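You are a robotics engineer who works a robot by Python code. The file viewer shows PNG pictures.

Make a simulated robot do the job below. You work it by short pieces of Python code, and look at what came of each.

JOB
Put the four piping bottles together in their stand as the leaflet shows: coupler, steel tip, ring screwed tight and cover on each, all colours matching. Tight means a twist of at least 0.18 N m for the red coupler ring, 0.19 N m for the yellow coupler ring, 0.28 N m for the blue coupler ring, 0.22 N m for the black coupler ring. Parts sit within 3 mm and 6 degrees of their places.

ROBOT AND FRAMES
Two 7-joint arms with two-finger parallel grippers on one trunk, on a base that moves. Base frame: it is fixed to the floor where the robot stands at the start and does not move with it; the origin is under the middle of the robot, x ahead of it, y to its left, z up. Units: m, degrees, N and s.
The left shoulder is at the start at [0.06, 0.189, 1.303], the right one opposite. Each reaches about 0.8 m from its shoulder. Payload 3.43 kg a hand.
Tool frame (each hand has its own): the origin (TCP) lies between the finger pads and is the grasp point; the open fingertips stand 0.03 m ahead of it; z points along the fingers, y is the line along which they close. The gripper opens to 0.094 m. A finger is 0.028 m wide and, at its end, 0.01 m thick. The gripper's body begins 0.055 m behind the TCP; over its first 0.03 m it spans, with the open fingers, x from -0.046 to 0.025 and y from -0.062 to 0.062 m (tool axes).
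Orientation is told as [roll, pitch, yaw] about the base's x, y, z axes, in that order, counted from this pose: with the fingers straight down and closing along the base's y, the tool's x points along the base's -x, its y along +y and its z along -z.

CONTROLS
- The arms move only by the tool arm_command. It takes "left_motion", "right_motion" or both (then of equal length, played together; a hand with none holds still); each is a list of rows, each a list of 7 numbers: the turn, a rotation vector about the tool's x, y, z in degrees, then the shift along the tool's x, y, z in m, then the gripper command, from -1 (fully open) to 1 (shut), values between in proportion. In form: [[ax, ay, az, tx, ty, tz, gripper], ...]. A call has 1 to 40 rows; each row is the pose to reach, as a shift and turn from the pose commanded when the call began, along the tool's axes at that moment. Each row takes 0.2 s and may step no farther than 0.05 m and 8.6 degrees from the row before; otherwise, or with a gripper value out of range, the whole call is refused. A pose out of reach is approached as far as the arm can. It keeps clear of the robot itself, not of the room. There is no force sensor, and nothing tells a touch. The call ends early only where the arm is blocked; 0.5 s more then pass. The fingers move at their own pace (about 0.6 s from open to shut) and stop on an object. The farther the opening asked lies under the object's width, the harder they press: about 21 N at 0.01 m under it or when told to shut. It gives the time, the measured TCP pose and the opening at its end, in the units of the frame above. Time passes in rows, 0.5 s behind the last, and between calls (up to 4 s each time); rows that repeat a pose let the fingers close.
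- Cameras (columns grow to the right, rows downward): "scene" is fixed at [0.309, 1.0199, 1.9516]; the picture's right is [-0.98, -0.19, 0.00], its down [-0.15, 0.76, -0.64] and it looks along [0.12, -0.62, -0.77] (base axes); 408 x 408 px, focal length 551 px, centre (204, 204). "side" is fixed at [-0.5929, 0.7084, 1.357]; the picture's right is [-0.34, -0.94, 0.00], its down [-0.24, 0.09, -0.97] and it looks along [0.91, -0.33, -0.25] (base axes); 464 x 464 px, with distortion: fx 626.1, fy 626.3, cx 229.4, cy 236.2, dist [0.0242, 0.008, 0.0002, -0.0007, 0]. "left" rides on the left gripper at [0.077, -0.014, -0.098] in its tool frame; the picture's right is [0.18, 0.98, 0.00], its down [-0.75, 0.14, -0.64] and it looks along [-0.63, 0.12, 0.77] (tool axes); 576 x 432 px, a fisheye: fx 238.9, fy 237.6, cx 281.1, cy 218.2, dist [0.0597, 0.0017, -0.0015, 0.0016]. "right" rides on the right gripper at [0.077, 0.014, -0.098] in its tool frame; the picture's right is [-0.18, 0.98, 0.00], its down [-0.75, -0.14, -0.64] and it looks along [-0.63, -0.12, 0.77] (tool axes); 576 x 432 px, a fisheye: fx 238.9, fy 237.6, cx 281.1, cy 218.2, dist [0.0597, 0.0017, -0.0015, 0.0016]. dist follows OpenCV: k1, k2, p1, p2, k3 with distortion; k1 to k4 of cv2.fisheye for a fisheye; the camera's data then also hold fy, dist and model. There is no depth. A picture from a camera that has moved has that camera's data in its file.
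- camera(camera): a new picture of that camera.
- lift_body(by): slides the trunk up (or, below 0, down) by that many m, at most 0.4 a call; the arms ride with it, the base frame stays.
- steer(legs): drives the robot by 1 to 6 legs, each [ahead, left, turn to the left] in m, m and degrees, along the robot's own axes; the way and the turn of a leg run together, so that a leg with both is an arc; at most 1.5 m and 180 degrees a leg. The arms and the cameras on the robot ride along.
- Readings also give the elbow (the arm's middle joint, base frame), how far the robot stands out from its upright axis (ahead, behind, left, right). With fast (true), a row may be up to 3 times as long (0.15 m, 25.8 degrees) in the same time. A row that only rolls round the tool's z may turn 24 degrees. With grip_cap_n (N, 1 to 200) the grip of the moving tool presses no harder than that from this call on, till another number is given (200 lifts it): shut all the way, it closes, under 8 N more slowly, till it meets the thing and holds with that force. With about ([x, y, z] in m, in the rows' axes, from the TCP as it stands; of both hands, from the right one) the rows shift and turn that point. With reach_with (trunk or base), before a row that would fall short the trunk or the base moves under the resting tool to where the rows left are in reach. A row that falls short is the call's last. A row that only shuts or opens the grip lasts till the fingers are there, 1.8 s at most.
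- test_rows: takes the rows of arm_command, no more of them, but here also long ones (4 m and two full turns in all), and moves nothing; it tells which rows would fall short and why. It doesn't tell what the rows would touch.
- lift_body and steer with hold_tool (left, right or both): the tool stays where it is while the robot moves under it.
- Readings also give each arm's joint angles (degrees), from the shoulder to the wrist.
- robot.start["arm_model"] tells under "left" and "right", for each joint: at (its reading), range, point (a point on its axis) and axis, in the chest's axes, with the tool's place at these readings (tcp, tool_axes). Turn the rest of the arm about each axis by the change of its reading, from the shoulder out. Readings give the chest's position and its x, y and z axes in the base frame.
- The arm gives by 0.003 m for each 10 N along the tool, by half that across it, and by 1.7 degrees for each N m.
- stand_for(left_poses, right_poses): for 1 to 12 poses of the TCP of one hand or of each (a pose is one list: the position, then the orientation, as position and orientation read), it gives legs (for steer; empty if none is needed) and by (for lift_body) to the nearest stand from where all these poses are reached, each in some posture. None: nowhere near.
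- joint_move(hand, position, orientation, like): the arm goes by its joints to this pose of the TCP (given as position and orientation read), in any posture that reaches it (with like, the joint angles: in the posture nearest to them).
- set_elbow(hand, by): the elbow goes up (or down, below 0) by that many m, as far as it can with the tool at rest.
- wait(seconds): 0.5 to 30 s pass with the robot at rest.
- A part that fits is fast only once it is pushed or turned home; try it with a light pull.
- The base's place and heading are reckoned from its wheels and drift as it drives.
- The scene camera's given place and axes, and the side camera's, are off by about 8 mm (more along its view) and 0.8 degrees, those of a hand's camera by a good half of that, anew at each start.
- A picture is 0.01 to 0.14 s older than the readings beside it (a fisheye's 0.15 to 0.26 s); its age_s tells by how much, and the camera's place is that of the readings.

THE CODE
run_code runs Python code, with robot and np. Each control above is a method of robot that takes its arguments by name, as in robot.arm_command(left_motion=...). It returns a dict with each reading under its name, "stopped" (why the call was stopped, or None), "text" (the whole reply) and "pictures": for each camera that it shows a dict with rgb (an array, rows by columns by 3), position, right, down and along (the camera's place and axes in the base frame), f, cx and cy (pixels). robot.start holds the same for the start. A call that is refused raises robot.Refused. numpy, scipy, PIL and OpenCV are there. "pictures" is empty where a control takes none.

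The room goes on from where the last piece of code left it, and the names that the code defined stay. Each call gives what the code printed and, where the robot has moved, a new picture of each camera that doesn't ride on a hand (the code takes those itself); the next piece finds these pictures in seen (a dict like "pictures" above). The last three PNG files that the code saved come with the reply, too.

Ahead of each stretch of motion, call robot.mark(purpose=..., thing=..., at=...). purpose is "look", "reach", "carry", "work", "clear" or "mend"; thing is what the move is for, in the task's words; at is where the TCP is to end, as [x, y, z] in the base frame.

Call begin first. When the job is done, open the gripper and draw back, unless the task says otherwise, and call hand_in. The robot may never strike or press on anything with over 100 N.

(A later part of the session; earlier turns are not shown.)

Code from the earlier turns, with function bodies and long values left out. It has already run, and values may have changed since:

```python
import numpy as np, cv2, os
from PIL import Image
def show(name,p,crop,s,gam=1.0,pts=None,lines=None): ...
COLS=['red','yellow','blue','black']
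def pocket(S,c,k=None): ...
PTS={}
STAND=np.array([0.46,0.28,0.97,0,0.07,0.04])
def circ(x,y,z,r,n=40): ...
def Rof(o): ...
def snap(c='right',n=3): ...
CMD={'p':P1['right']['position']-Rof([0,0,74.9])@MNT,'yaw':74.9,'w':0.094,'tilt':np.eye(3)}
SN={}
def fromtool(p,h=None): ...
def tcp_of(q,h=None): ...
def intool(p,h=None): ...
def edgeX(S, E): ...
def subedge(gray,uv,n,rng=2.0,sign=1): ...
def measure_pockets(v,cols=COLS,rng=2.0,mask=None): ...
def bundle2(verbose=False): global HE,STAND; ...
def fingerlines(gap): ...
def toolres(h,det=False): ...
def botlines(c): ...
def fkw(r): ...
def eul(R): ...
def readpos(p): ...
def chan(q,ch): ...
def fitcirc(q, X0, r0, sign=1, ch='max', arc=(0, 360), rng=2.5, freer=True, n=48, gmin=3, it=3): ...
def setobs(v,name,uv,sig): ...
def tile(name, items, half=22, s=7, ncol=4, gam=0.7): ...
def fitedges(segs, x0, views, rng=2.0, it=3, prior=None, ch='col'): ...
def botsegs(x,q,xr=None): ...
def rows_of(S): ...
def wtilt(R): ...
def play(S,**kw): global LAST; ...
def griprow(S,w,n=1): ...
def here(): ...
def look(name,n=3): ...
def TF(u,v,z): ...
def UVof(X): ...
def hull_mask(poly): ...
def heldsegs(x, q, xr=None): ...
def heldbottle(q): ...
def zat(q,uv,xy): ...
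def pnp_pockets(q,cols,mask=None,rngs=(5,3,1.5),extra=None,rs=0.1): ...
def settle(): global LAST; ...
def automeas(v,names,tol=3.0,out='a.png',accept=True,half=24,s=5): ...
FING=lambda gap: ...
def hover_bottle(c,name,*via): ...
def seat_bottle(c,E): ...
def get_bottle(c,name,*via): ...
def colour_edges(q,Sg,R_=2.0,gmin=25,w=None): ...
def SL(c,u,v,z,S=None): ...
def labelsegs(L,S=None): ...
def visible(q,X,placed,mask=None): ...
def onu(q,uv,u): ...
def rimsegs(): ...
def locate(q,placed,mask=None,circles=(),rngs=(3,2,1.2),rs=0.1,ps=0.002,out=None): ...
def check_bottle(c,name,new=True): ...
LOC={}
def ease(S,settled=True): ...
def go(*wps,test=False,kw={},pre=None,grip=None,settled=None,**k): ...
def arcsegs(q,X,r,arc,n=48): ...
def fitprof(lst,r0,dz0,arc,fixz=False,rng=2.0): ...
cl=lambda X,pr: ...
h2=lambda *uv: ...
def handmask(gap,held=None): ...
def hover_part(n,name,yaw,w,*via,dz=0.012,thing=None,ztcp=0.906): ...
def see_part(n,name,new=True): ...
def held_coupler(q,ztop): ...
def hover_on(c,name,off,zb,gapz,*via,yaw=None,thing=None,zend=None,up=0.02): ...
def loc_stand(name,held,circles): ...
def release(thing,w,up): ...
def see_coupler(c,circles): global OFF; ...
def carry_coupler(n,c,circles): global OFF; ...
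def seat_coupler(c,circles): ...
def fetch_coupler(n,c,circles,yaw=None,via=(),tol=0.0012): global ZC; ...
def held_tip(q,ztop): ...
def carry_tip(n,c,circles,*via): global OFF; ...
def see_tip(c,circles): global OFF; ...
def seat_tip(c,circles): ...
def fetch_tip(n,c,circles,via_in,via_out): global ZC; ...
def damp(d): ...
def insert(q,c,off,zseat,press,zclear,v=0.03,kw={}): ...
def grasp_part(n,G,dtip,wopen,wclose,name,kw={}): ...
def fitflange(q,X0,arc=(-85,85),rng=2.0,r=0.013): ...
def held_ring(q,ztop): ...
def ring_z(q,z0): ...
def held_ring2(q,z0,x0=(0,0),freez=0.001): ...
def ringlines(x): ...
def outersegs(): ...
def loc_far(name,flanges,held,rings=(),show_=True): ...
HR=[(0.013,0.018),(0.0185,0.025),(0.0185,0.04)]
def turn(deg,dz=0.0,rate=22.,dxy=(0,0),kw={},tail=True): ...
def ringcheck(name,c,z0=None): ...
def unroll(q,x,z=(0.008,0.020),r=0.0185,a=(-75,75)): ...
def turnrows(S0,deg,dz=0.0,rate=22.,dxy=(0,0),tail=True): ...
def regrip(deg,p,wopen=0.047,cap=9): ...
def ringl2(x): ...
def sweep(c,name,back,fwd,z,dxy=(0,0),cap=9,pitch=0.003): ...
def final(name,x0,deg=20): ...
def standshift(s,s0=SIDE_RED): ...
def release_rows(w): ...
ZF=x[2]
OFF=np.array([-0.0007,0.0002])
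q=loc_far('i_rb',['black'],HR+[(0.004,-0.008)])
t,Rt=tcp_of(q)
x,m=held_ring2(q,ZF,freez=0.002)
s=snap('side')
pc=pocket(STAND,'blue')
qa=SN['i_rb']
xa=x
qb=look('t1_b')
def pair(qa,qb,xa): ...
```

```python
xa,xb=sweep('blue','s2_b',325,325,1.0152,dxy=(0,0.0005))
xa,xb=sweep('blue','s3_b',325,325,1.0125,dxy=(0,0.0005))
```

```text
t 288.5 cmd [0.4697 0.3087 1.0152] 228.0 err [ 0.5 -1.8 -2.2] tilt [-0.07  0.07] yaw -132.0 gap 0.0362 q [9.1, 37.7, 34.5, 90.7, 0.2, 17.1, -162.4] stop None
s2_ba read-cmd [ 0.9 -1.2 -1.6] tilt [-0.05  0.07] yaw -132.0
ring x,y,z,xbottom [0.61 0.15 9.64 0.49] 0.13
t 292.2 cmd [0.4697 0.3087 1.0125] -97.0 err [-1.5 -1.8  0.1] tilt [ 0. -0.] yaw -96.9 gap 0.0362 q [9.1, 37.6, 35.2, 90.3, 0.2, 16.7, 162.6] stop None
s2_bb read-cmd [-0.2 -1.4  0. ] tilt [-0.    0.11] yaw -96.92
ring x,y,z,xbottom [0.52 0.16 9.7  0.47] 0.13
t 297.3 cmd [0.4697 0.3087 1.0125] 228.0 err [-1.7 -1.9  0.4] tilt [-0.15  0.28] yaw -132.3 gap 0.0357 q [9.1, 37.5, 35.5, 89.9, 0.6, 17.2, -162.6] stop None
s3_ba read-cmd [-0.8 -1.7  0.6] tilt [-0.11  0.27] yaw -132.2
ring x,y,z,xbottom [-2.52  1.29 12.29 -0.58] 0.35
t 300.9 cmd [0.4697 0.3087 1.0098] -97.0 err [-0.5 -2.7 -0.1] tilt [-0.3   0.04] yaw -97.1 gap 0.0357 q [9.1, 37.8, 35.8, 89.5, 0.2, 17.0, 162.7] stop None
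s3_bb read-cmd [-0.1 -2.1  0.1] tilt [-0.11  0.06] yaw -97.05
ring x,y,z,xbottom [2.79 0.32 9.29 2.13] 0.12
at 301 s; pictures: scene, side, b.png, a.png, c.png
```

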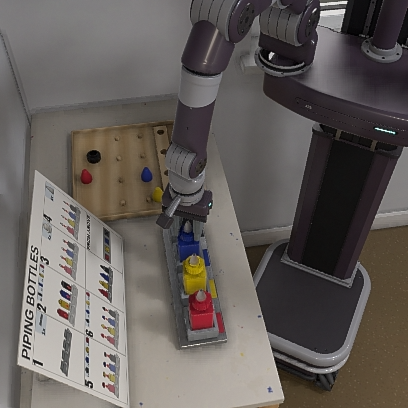

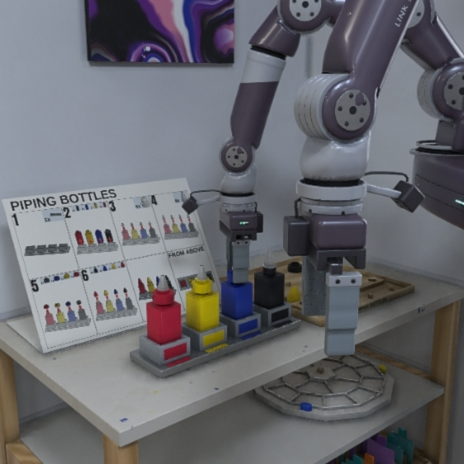

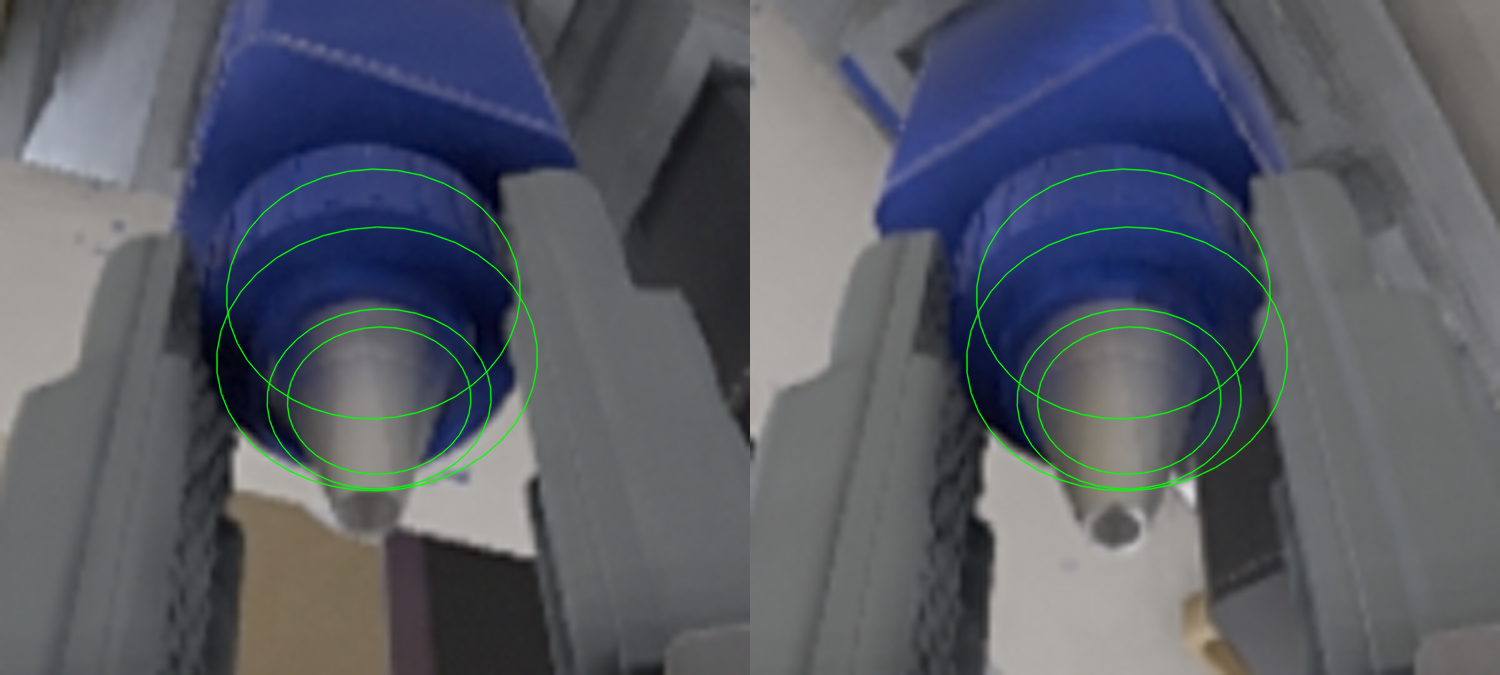

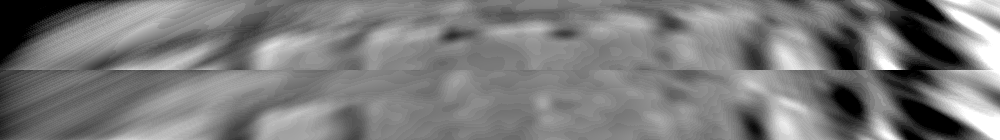

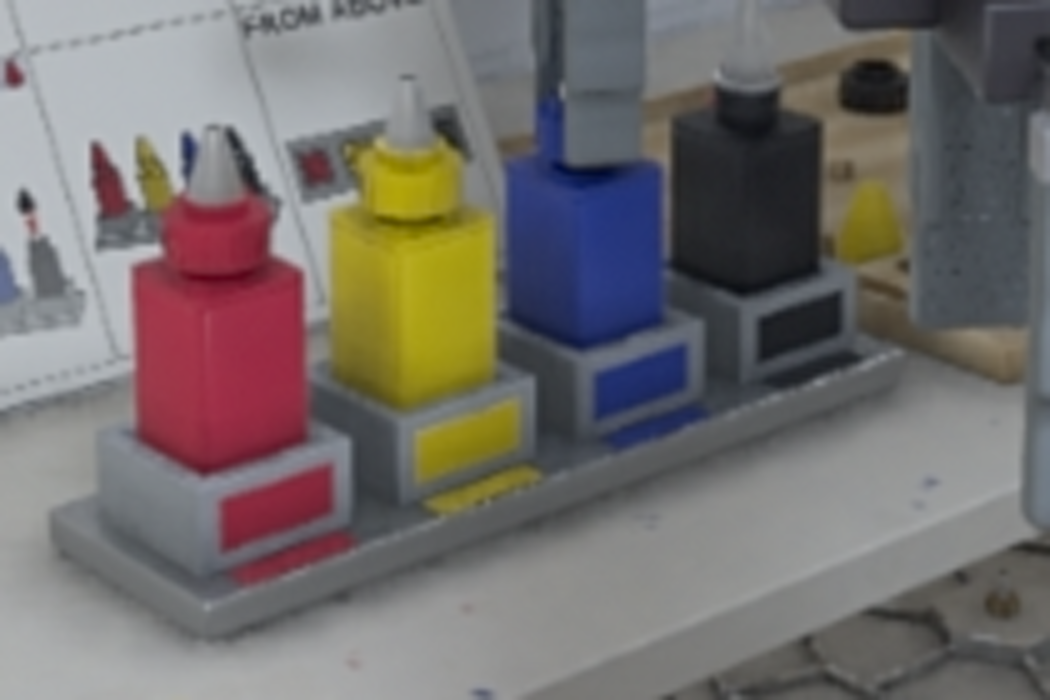

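```python
xa,xb=sweep('blue','s4_b',250,143,1.0095,dxy=(0.0002,0.0012),pitch=0.0025)
```

```text
t 305.3 cmd [0.4699 0.3094 1.0095] 153.0 err [-1.  -2.2 -0.9] tilt [-0.18 -0.13] yaw 152.8 gap 0.0368 q [9.0, 37.7, 36.3, 89.0, -0.3, 17.0, -86.8] stop None
s4_ba read-cmd [-0.  -2.5 -0.3] tilt [-0.04 -0.11] yaw 152.99
ring x,y,z,xbottom [ 0.06  0.17  9.12 -0.34] 0.12
t 307.3 cmd [0.4699 0.3094 1.0085] 10.0 err [-0.9 -2.4 -1.1] tilt [ 0. -0.] yaw 10.6 gap 0.0366 q [9.0, 37.9, 36.2, 88.9, 0.4, 16.9, 55.0] stop None
s4_bb read-cmd [-0.4 -1.8 -0.6] tilt [0.05 0.13] yaw 10.49
ring x,y,z,xbottom [1.03 0.28 9.53 0.6 ] 0.11
at 307 s; pictures: scene, side, b.png, a.png, c.png
```

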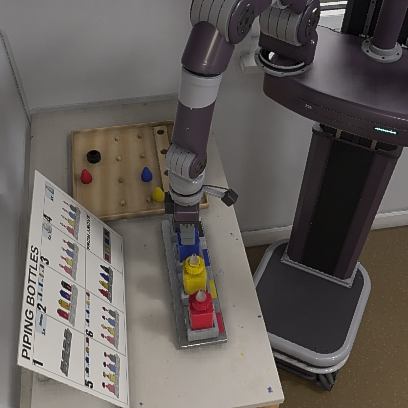

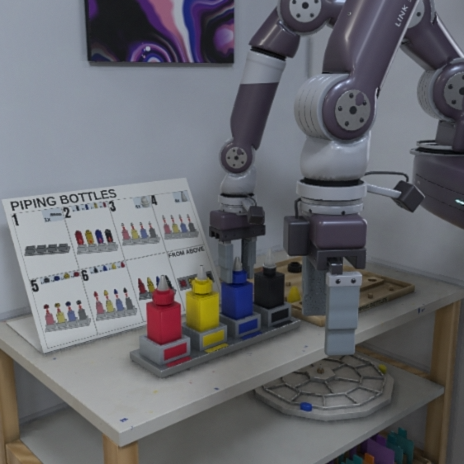

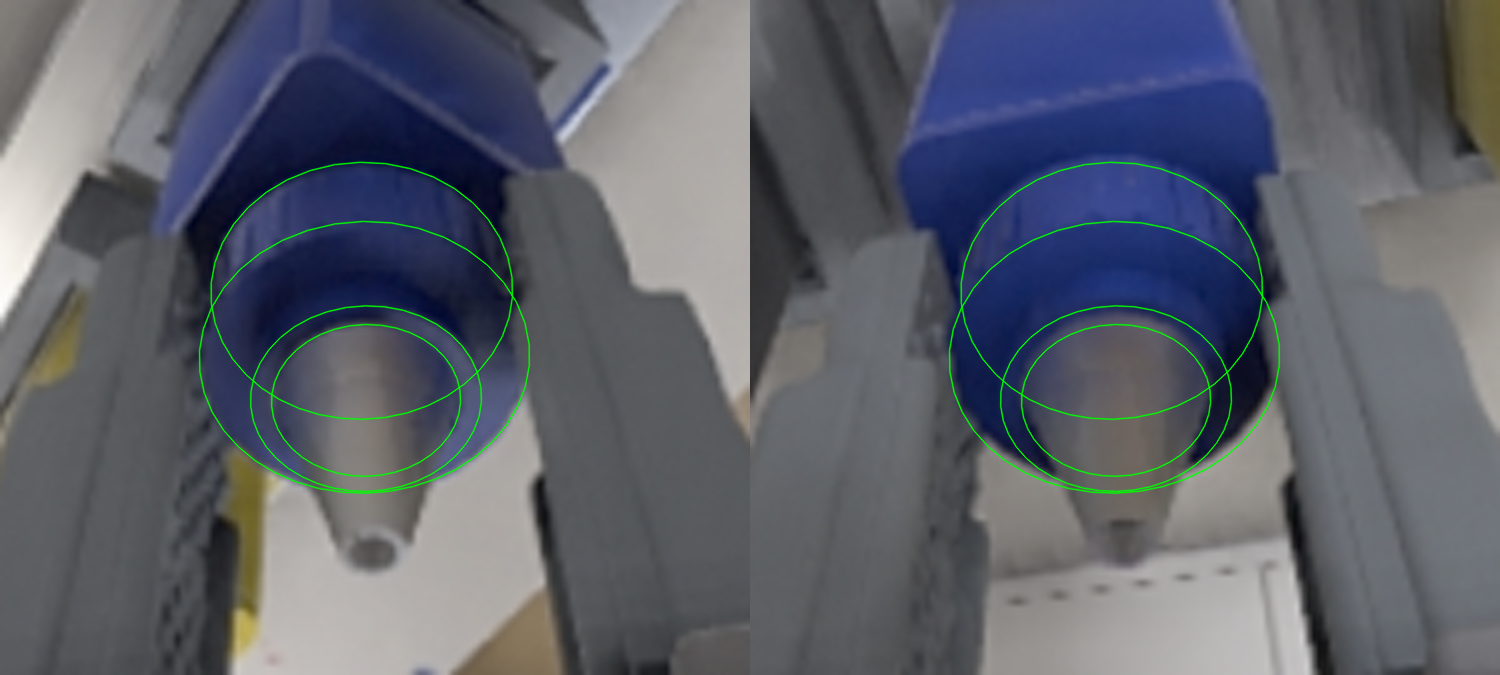

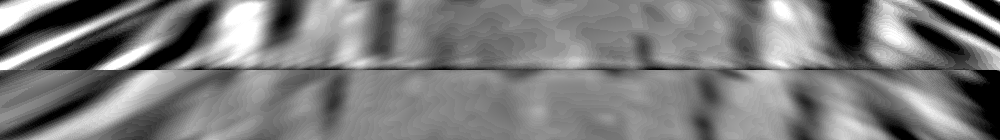

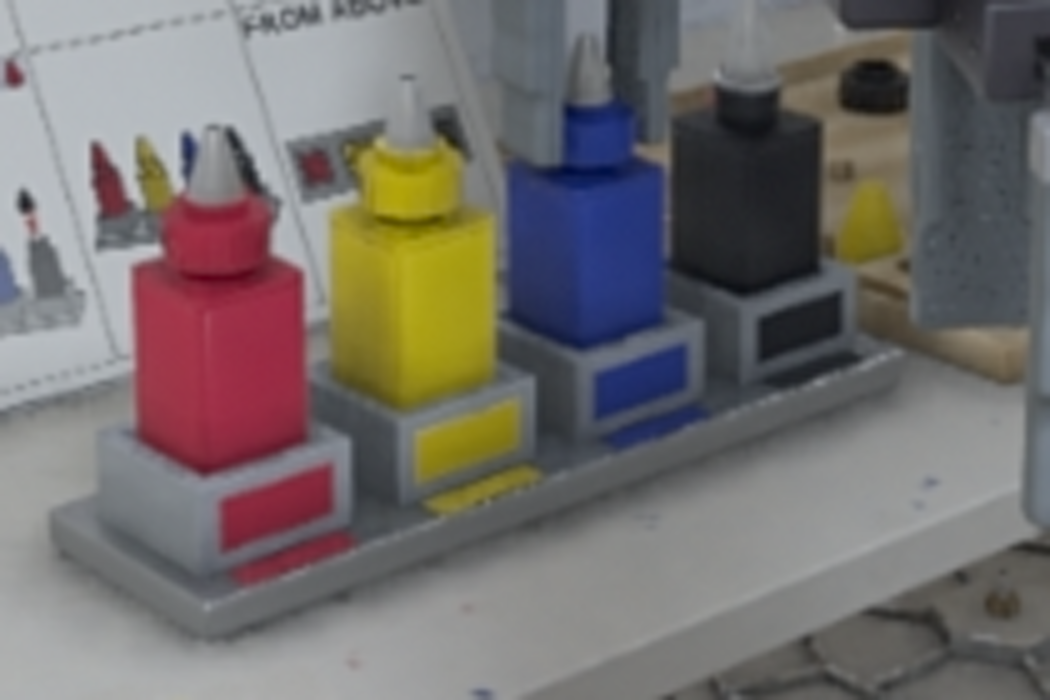

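```python
s=final('s4_b',xb,deg=28); standshift(s)
```

```text
t 308.9 cmd [0.4699 0.3094 1.0085] -18.0 err [-0.5 -2.5 -1.3] tilt [-0.16 -0.16] yaw -17.4 gap 0.0355 q [8.9, 37.9, 36.2, 89.0, -0.6, 16.8, 84.0] stop None
s4_bf read-cmd [-0.1 -1.7 -0.1] tilt [-0.17 -0.14] yaw -17.48
ring x,y,z,xbottom [2.03 0.24 9.06 1.62] 0.12
lag 0.52
stand shift px [(0.995, [0.11999999731779099, 0.05000000074505806]), (0.996, [-0.03999999910593033, -0.019999999552965164])]
at 309 s; pictures: scene, side, a.png, b.png, c.png
```

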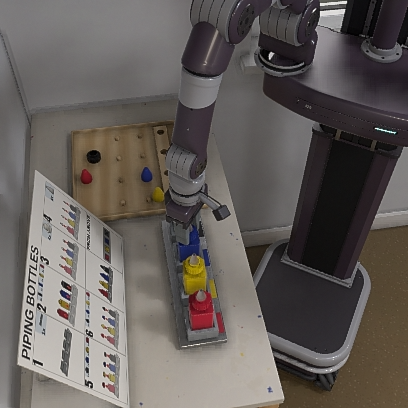

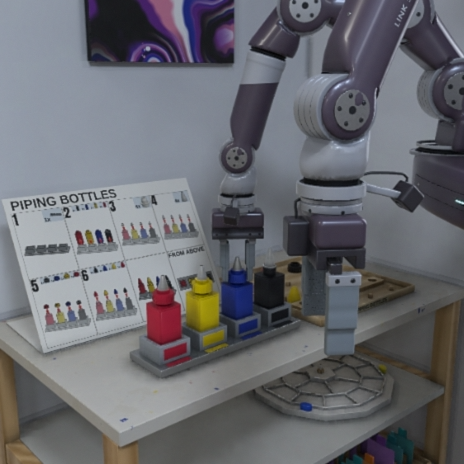

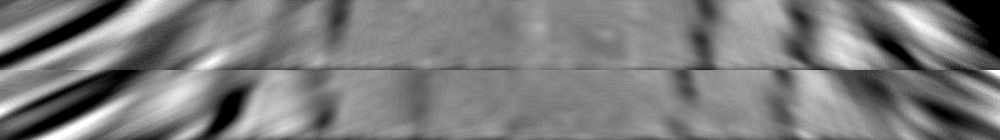

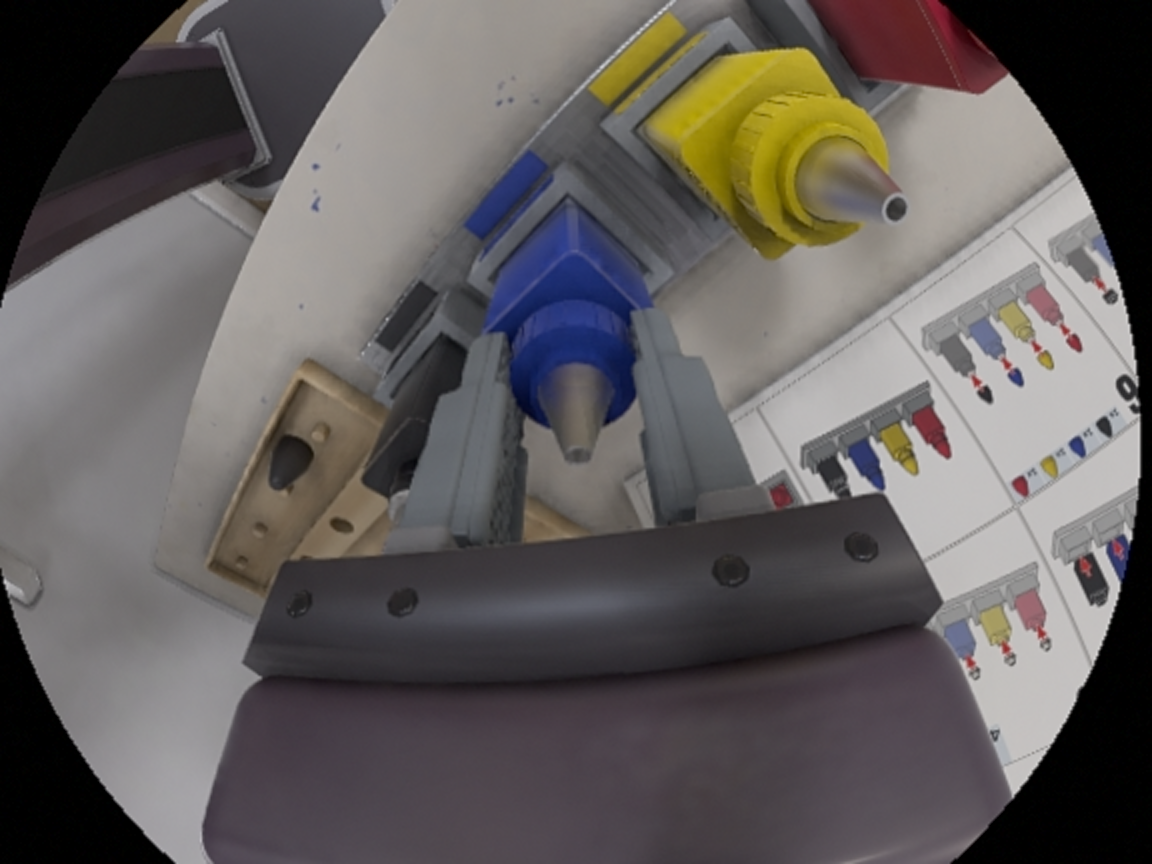

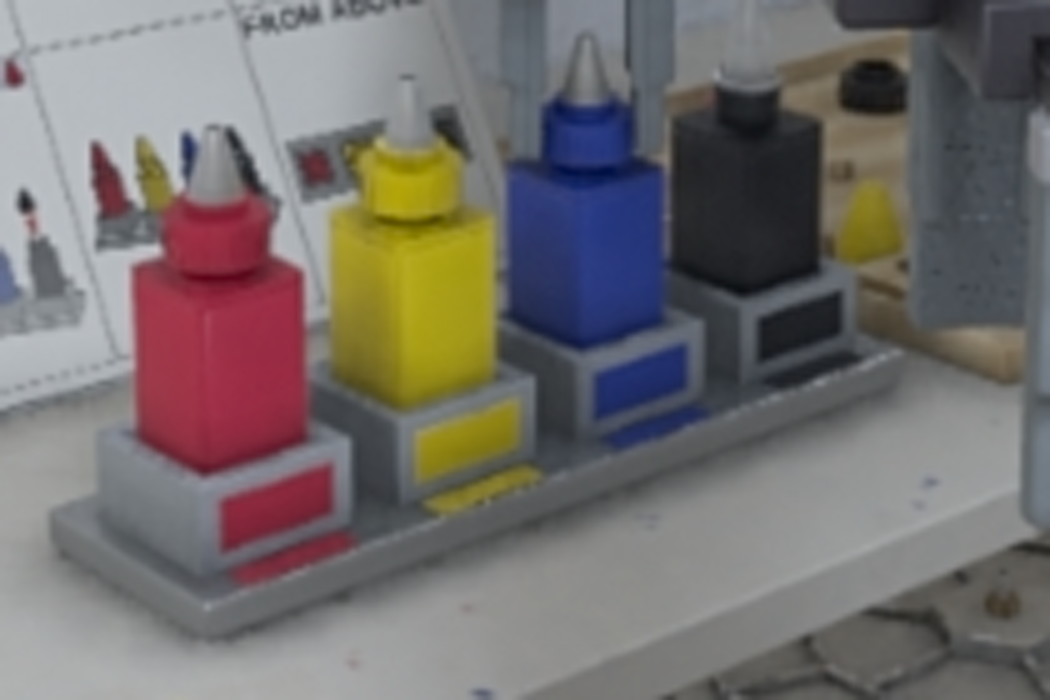

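```python
release('blue coupler ring',0.048,0.056)
G=hover_part('r_black','h_rk',75,0.048,dict(p=TF(0.61,-0.04,1.066),b=0.06),thing='black coupler ring',ztcp=0.901)
q=LOC['h_rk']; show('b.png',q,(0,0,576,432),2,0.8)
```

```text
t 310.8 cmd [0.4699 0.3094 1.0645] -18.0 err [-1.3 -2.3  0.7] tilt [-0.16 -0.16] yaw -18.1 gap 0.0485 q [8.8, 29.3, 33.9, 94.0, -0.4, 22.8, 84.5] stop None
t 316.1 cmd [0.7898 0.0224 0.9288] 75.0 err [-0.6 -3.1  1.1] tilt [ 0.07 -0.12] yaw 74.6 gap 0.0485 q [68.5, 67.3, 23.8, 58.5, 0.4, 30.2, -68.8] stop None
h_rk read-cmd [-0.2 -1.9  1. ] tilt [ 0.22 -0.11] yaw 74.7
locate tcp [0.7891 0.0186 0.929 ] -read [-0.4 -1.9 -0.8] -cmd [-0.7 -3.8  0.2] [-6.000e-02 -2.300e-01  7.472e+01] n 0 [('H4', [0.0, -0.0])] med 0.18
r_black moved [ 0.41 -0.66  0.  ] r 10.23 rms 0.12 in tool [-3.19 -0.16 42.17]
at 316 s; pictures: scene, side, a.png, b.png
```

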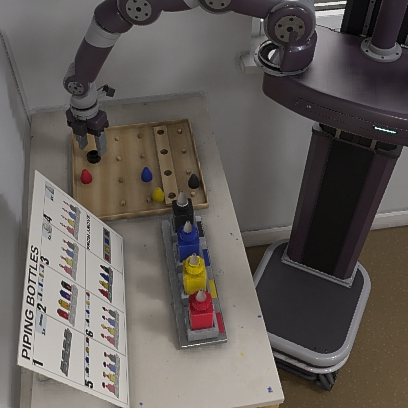

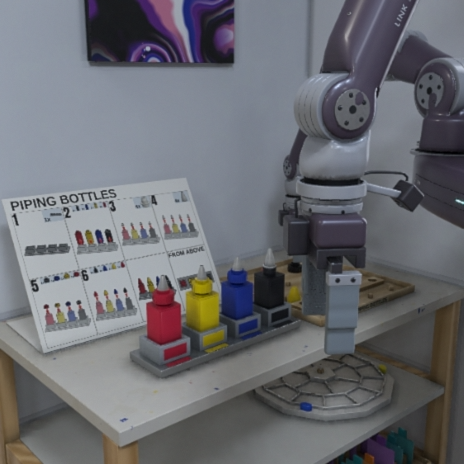

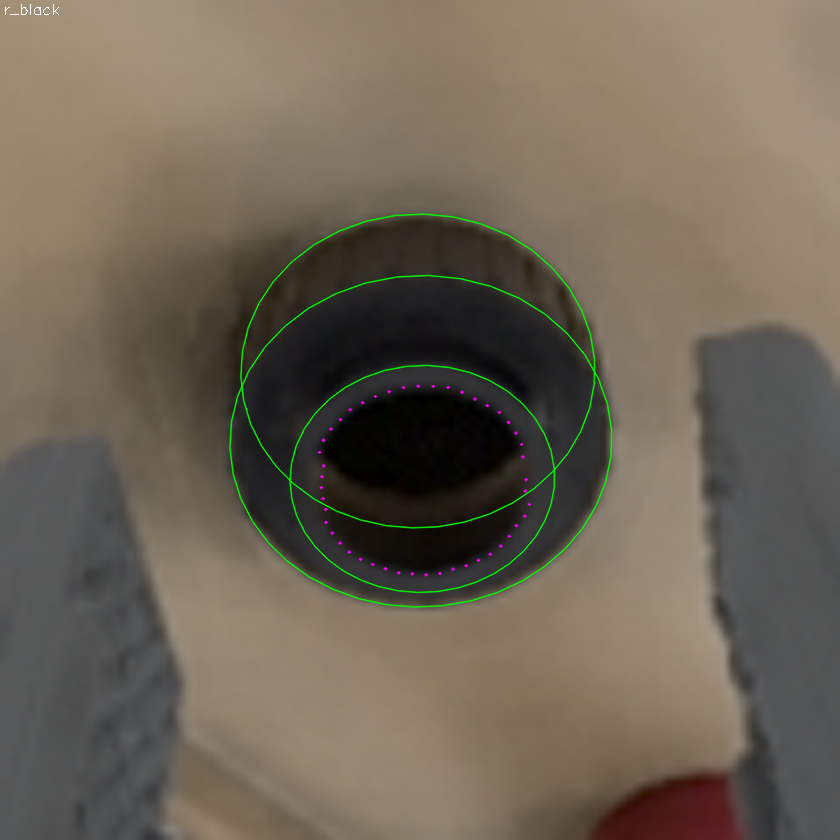

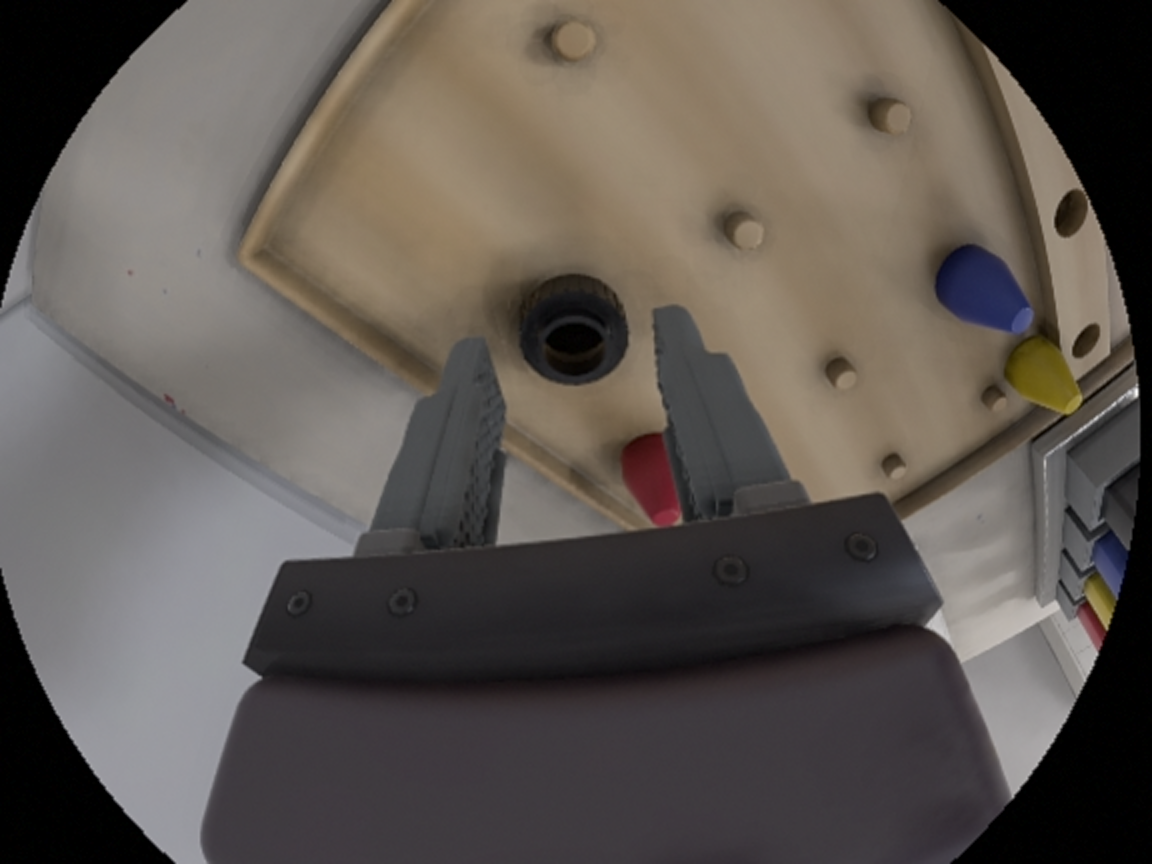

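```python
Xt=grasp_part('r_black',G,0.016,0.046,0.02,'g_rk')
q=LOC['g_rk']; x,m=held_ring2(q,Xt[2]-0.003,x0=(Xt[0]+0.0015,0),freez=0.002)
show('a.png',intool(q),(200,110,380,260),5.5,0.7,lines=ringl2(x))
```

```text
t 317.8 cmd [0.7902 0.0218 0.9008] 75.0 err [-1.6  0.6 -0.6] tilt [0.08 0.29] yaw 74.8 gap 0.0354 q [68.3, 73.7, 22.1, 53.5, 0.3, 30.9, -68.4] stop None
g_rk read-cmd [-0.7  0.7 -0.4] tilt [0.06 0.33] yaw 74.68
locate tcp [0.7895 0.0224 0.9004] -read [ 0. -0. -0.] -cmd [-0.7  0.7 -0.4] [3.400e-01 3.000e-02 7.468e+01] n 0 [] med 0.0
expected top in tool [ 0.46 -0.95 13.59]
ring x,y,z,xbottom [ 1.3   0.21 11.07  0.82] 0.13
at 318 s; pictures: scene, side, a.png
```

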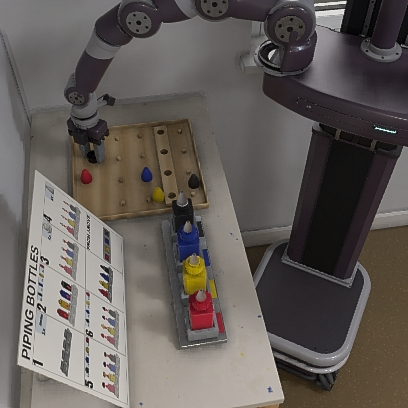

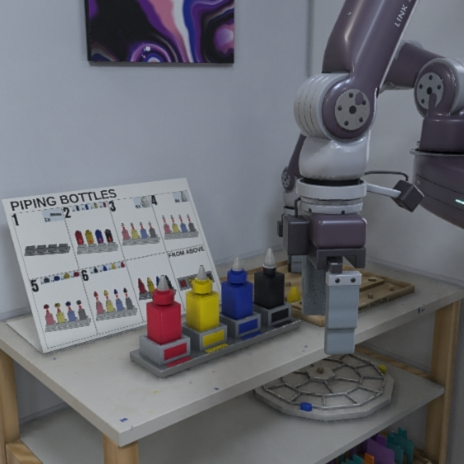

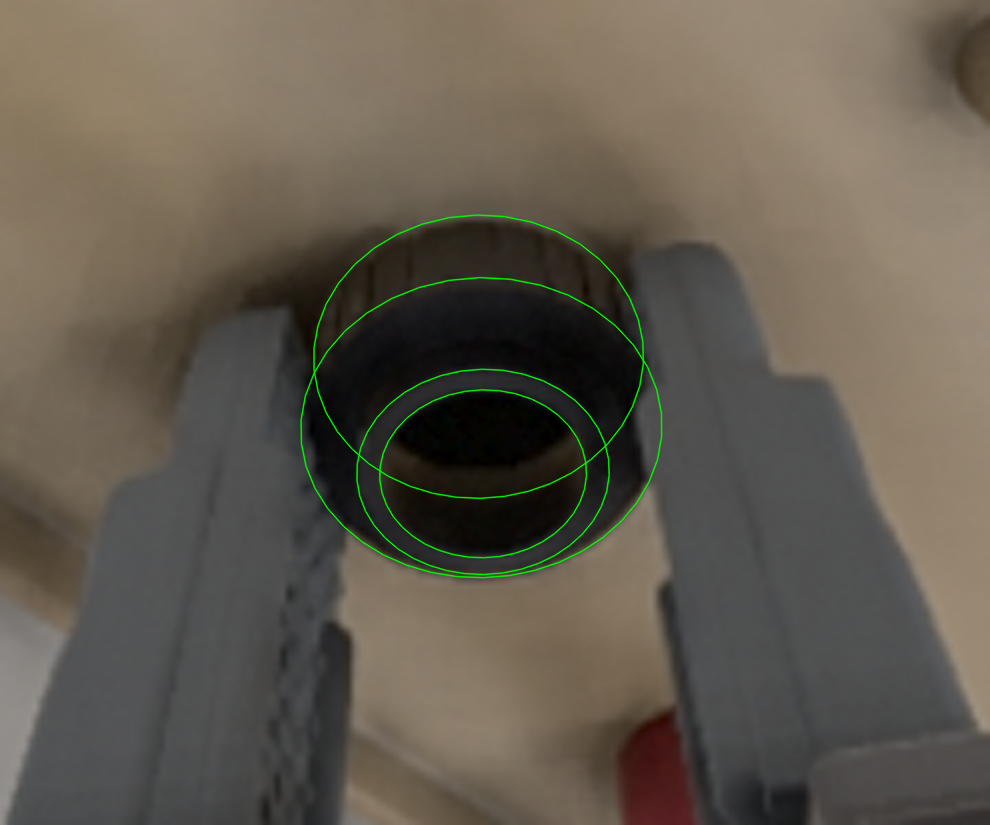

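```python
ZF=x[2]; OFF=np.array([0.0004,0.0002])
q=hover_on('black','o_rk',OFF,ZF+0.003+0.0216,0.040,dict(d=[0,0,0.035],v=0.12,b=0.012),dict(p=TF(0.63,-0.085,1.075),yaw=165,b=0.06),yaw=217,thing='black coupler ring',zend=0.042,up=0.018)
q=loc_far('o_rk',['black'],HR)
x,m=held_ring2(q,ZF,x0=(0.001,0),freez=0.002)
t,Rt=tcp_of(q); print('neck in tool',((PTS['n_black']-t)@Rt*1e3).round(2))
show('a.png',q,(190,60,440,260),4.5,0.8,lines=[circ(*PTS['n_black'][:2],0.986,0.013)])
```

```text
t 323.8 cmd [0.4988 0.2277 1.0614] 217.0 err [ 0.2  0.9 -1.2] tilt [-0.22 -0.04] yaw -143.2 gap 0.0355 q [19.5, 22.1, 39.7, 103.5, -0.7, 14.7, -160.9] stop None
o_rk read-cmd [ 0.6  1.7 -1.4] tilt [-0.17 -0.07] yaw -143.06
far tcp [0.5001 0.2309 1.0618] -read [0.8 1.5 1.8] -cmd [1.3 3.2 0.4] [ 2.5000e-01 -5.0000e-02 -1.4304e+02] [(24, np.float64(0.06))] [('H1', [0.0, 0.0]), ('H2', [0.0, -0.1]), ('H3', [0.0, 0.0]), ('H4', [0.2, 0.1])]
ring x,y,z,xbottom [ 2.    0.37 10.24  1.15] 0.11
neck in tool [-2.51  1.61 76.1 ]
at 324 s; pictures: scene, side, a.png
```

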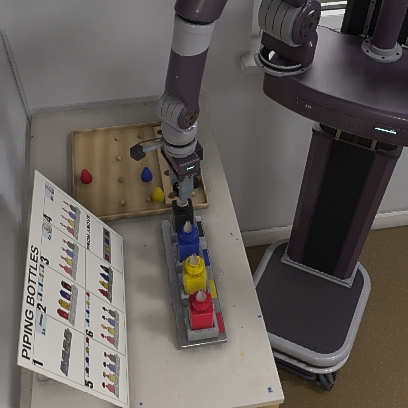

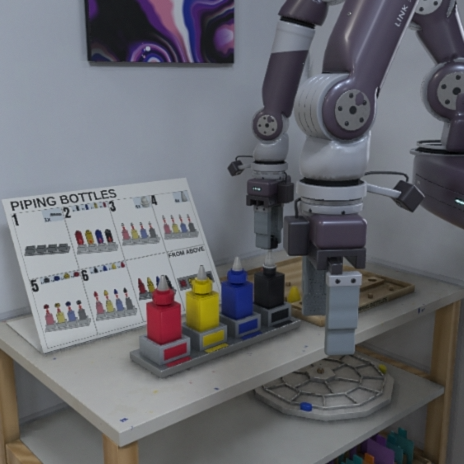

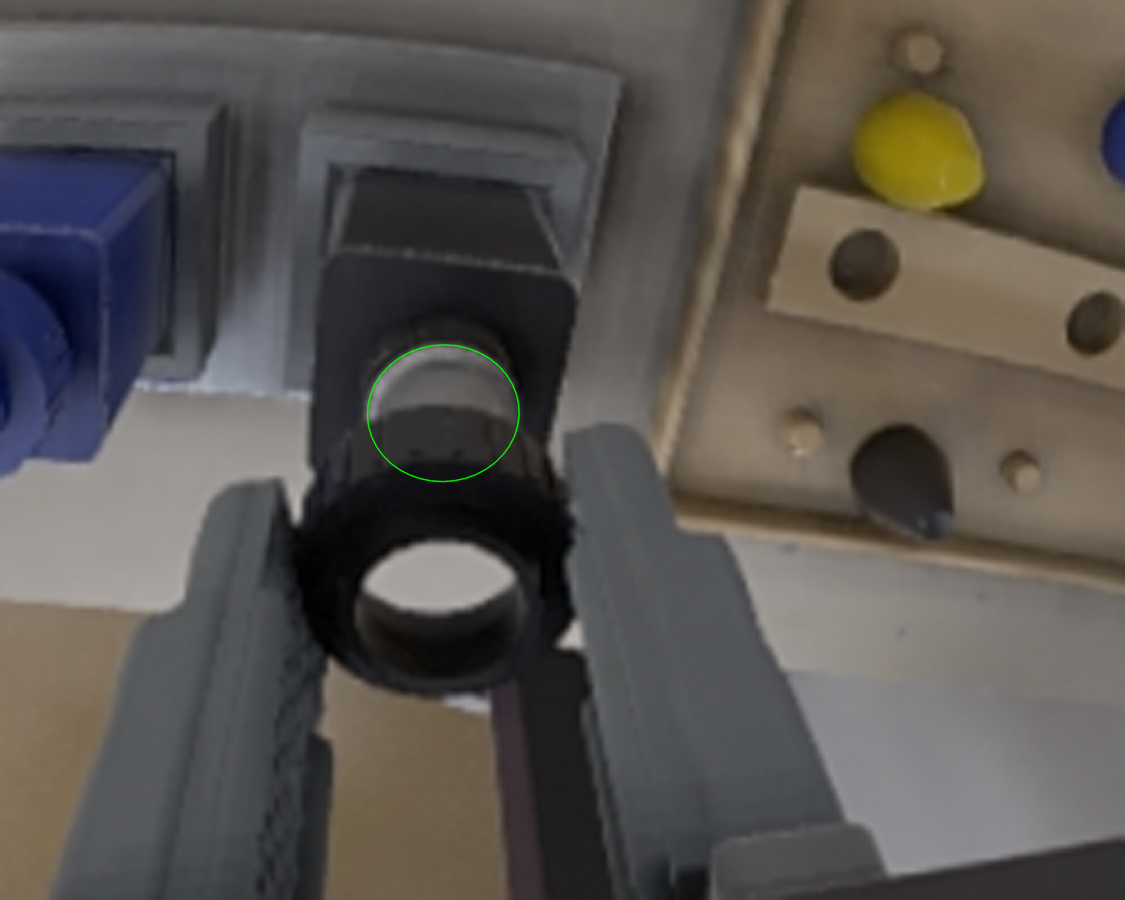

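```python
insert(q,'black',OFF+[-0.0002,0.0002],0.0332,0.0026,0.012,v=0.035)
q=look('i_rk'); q=locate(q,COLS,handmask(LAST['right_finger_gap'],HR+[(0.004,-0.008)]),circles=['H1','H2','H3','H4'],rngs=(4,2,1.2),ps=0.0012); t,Rt=tcp_of(q)
x,m=held_ring2(q,ZF,x0=(0.001,0),freez=0.002)
print('neck in tool',((PTS['n_black']-t)@Rt*1e3).round(2))
show('a.png',intool(q),(200,110,380,260),5.5,0.7,lines=ringl2(x))
s=snap('side'); show('b.png',s,(135,230,305,330),6,0.8)
```

```text
shift [-1.44 -2.6   0.  ] drop 45.5
t 325.9 cmd [0.4987 0.2283 1.0163] 217.0 err [-1.8 -1.6  3. ] tilt [-0.24 -0.18] yaw -143.2 gap 0.0355 q [19.6, 28.9, 42.3, 99.3, -1.3, 9.5, -160.4] stop None
i_rk read-cmd [-0.4 -1.3  3.2] tilt [-0.25 -0.13] yaw -143.06
locate tcp [0.4987 0.228  1.0196] -read [0.3 1.  0.2] -cmd [-0.  -0.4  3.3] [ 3.1000e-01 -5.0000e-02 -1.4306e+02] n 0 [('H1', [0.1, 0.0]), ('H2', [-0.0, 0.0]), ('H3', [-0.1, 0.0]), ('H4', [0.0, -0.1])] med 0.2
ring x,y,z,xbottom [ 0.9   0.07 11.71  0.73] 0.11
neck in tool [ 0.4   0.28 33.94]
at 326 s; pictures: scene, side, a.png, b.png
```

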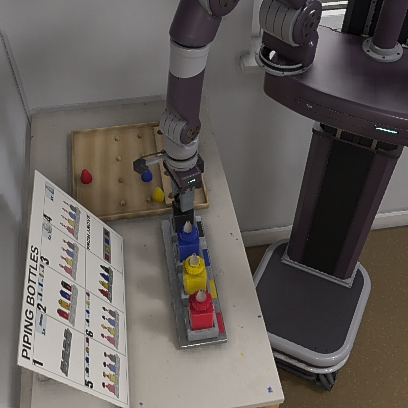

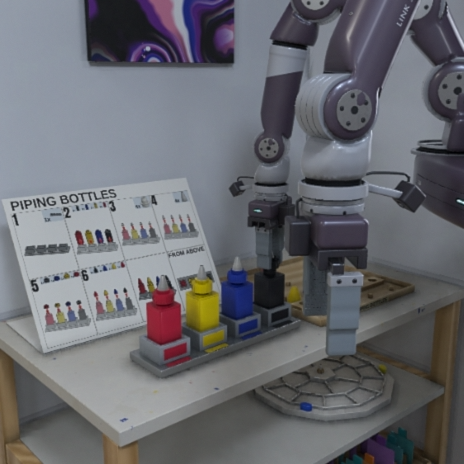

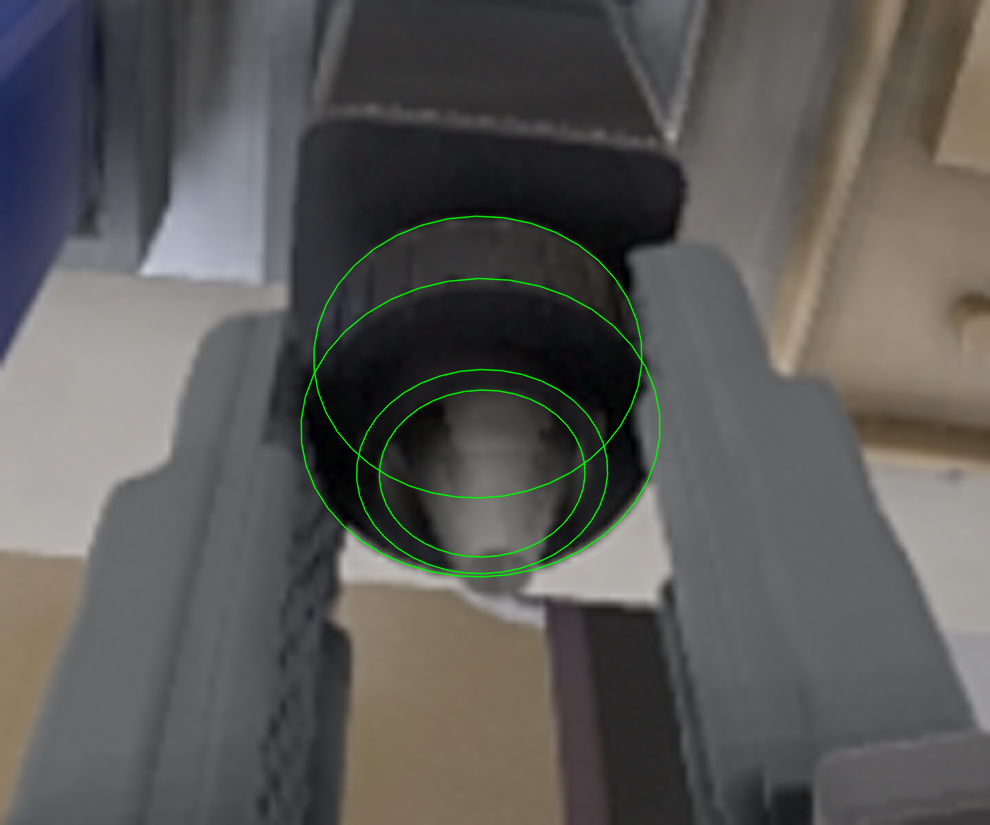

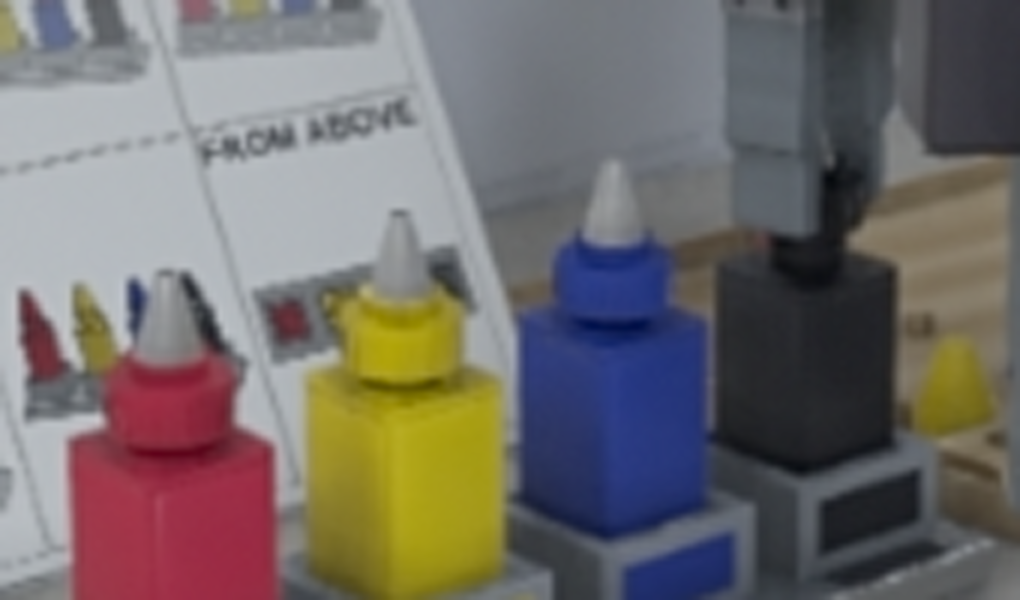

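```python
pc=pocket(STAND,'black'); print(pc)
robot.mark(purpose='work',thing='black coupler ring',at=[float(pc[0]),float(pc[1]),1.009])
qa=SN['i_rk']; xa=x
turn(324,dz=-0.0012,dxy=pc[:2]-CMD['p'][:2])
qb=look('t1_k'); xb,m=held_ring2(qb,ZF,x0=(0.001,0),freez=0.002)
pair(qa,qb,xa)
```

```text
[0.49893799 0.2283541  0.90581734]
t 329.7 cmd [0.4989 0.2284 1.0151] -107.0 err [ 0.4 -1.2  0.9] tilt [-0.1   0.03] yaw -107.1 gap 0.0355 q [19.7, 30.1, 40.9, 100.1, -0.1, 8.9, 162.4] stop None
t1_k read-cmd [ 0.2 -0.9  1. ] tilt [0.01 0.1 ] yaw -107.12
ring x,y,z,xbottom [ 0.99  0.12 11.59  0.77] 0.12
stand shift px [(0.996, [0.07000000029802322, 0.029999999329447746]), (0.996, [-0.05000000074505806, -0.029999999329447746])]
at 330 s; pictures: scene, side, b.png, a.png, c.png
```

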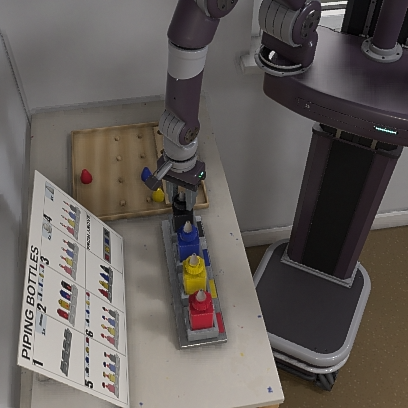

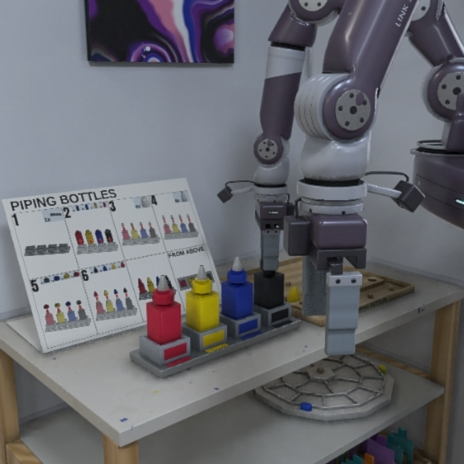

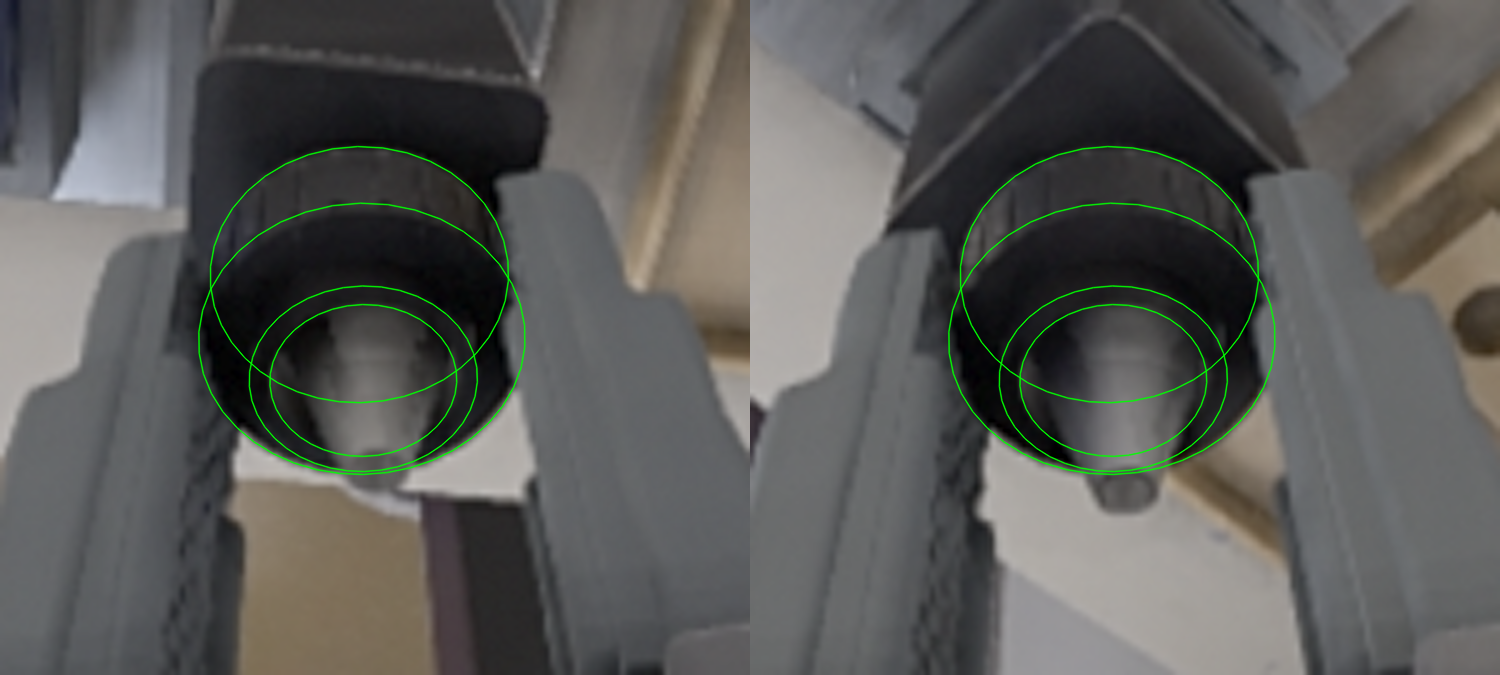

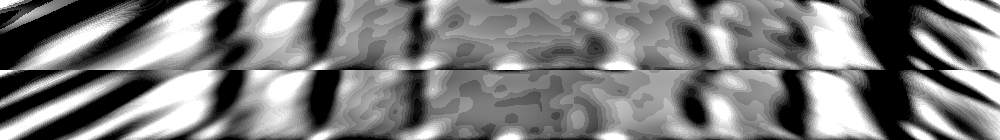

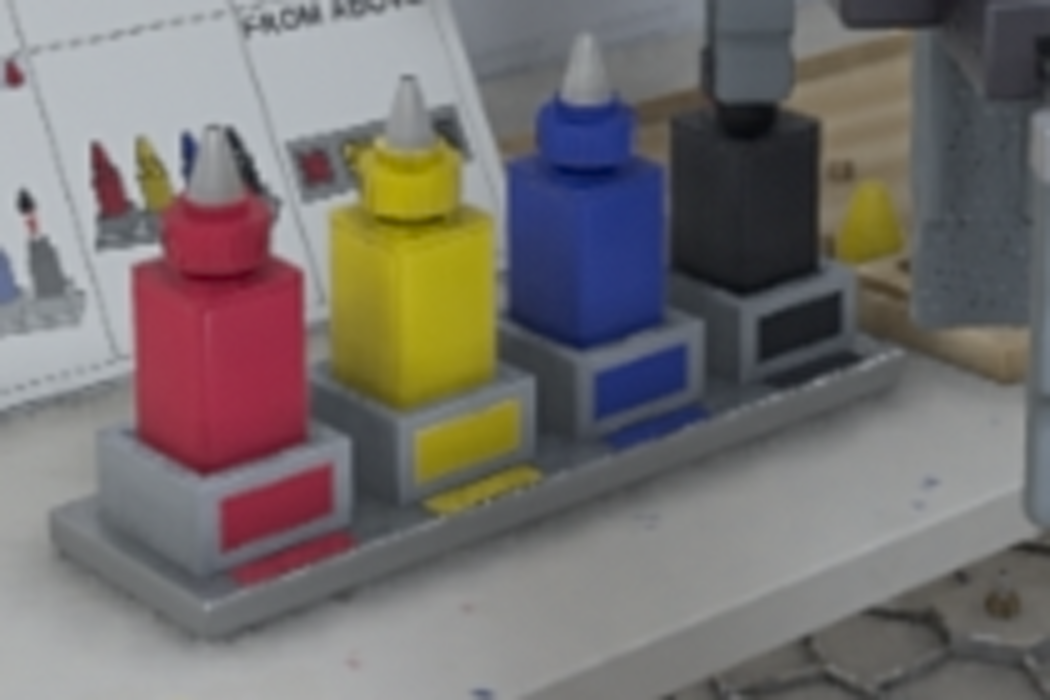

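```python
xa,xb=sweep('black','s2_k',325,325,1.0152,dxy=(0,0.0006))
xa,xb=sweep('black','s3_k',325,325,1.0125,dxy=(0,0.0008))
```

```text
t 334.7 cmd [0.4989 0.229  1.0152] 218.0 err [-1.3 -1.9 -1.6] tilt [ 0. -0.] yaw -141.8 gap 0.0361 q [19.6, 31.4, 39.3, 101.6, -0.2, 7.6, -162.7] stop None
s2_ka read-cmd [-1.3 -1.6 -1.3] tilt [-0.01 -0.09] yaw -141.86
ring x,y,z,xbottom [0.7  0.21 8.77 0.52] 0.1
t 338.4 cmd [0.4989 0.229  1.0125] -107.0 err [-0.5 -2.1 -0.2] tilt [-0.22 -0.04] yaw -107.1 gap 0.0361 q [19.4, 30.1, 42.3, 99.0, -0.9, 8.7, 163.5] stop None
s2_kb read-cmd [-0.5 -1.5  0.2] tilt [-0.2  -0.05] yaw -107.15
ring x,y,z,xbottom [0.78 0.2  8.7  0.58] 0.12
t 343.3 cmd [0.4989 0.2292 1.0125] 218.0 err [-0.  -2.6 -0.6] tilt [-0.12  0.16] yaw -142.0 gap 0.0366 q [19.7, 30.8, 41.3, 99.6, 0.5, 8.5, -163.4] stop None
s3_ka read-cmd [-0.3 -2.1 -0.8] tilt [-0.09  0.13] yaw -141.94
ring x,y,z,xbottom [1.75 0.17 8.89 1.26] 0.12
t 346.9 cmd [0.4989 0.2292 1.0098] -107.0 err [-1.7 -1.5 -1.6] tilt [-0.06 -0.19] yaw -107.0 gap 0.0366 q [19.4, 32.1, 39.7, 100.9, -1.4, 7.0, 163.9] stop None
s3_kb read-cmd [-1.1 -0.7 -1. ] tilt [ 0.06 -0.31] yaw -107.01
ring x,y,z,xbottom [2.04 0.27 8.53 1.36] 0.12
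at 347 s; pictures: scene, side, b.png, a.png, c.png
```

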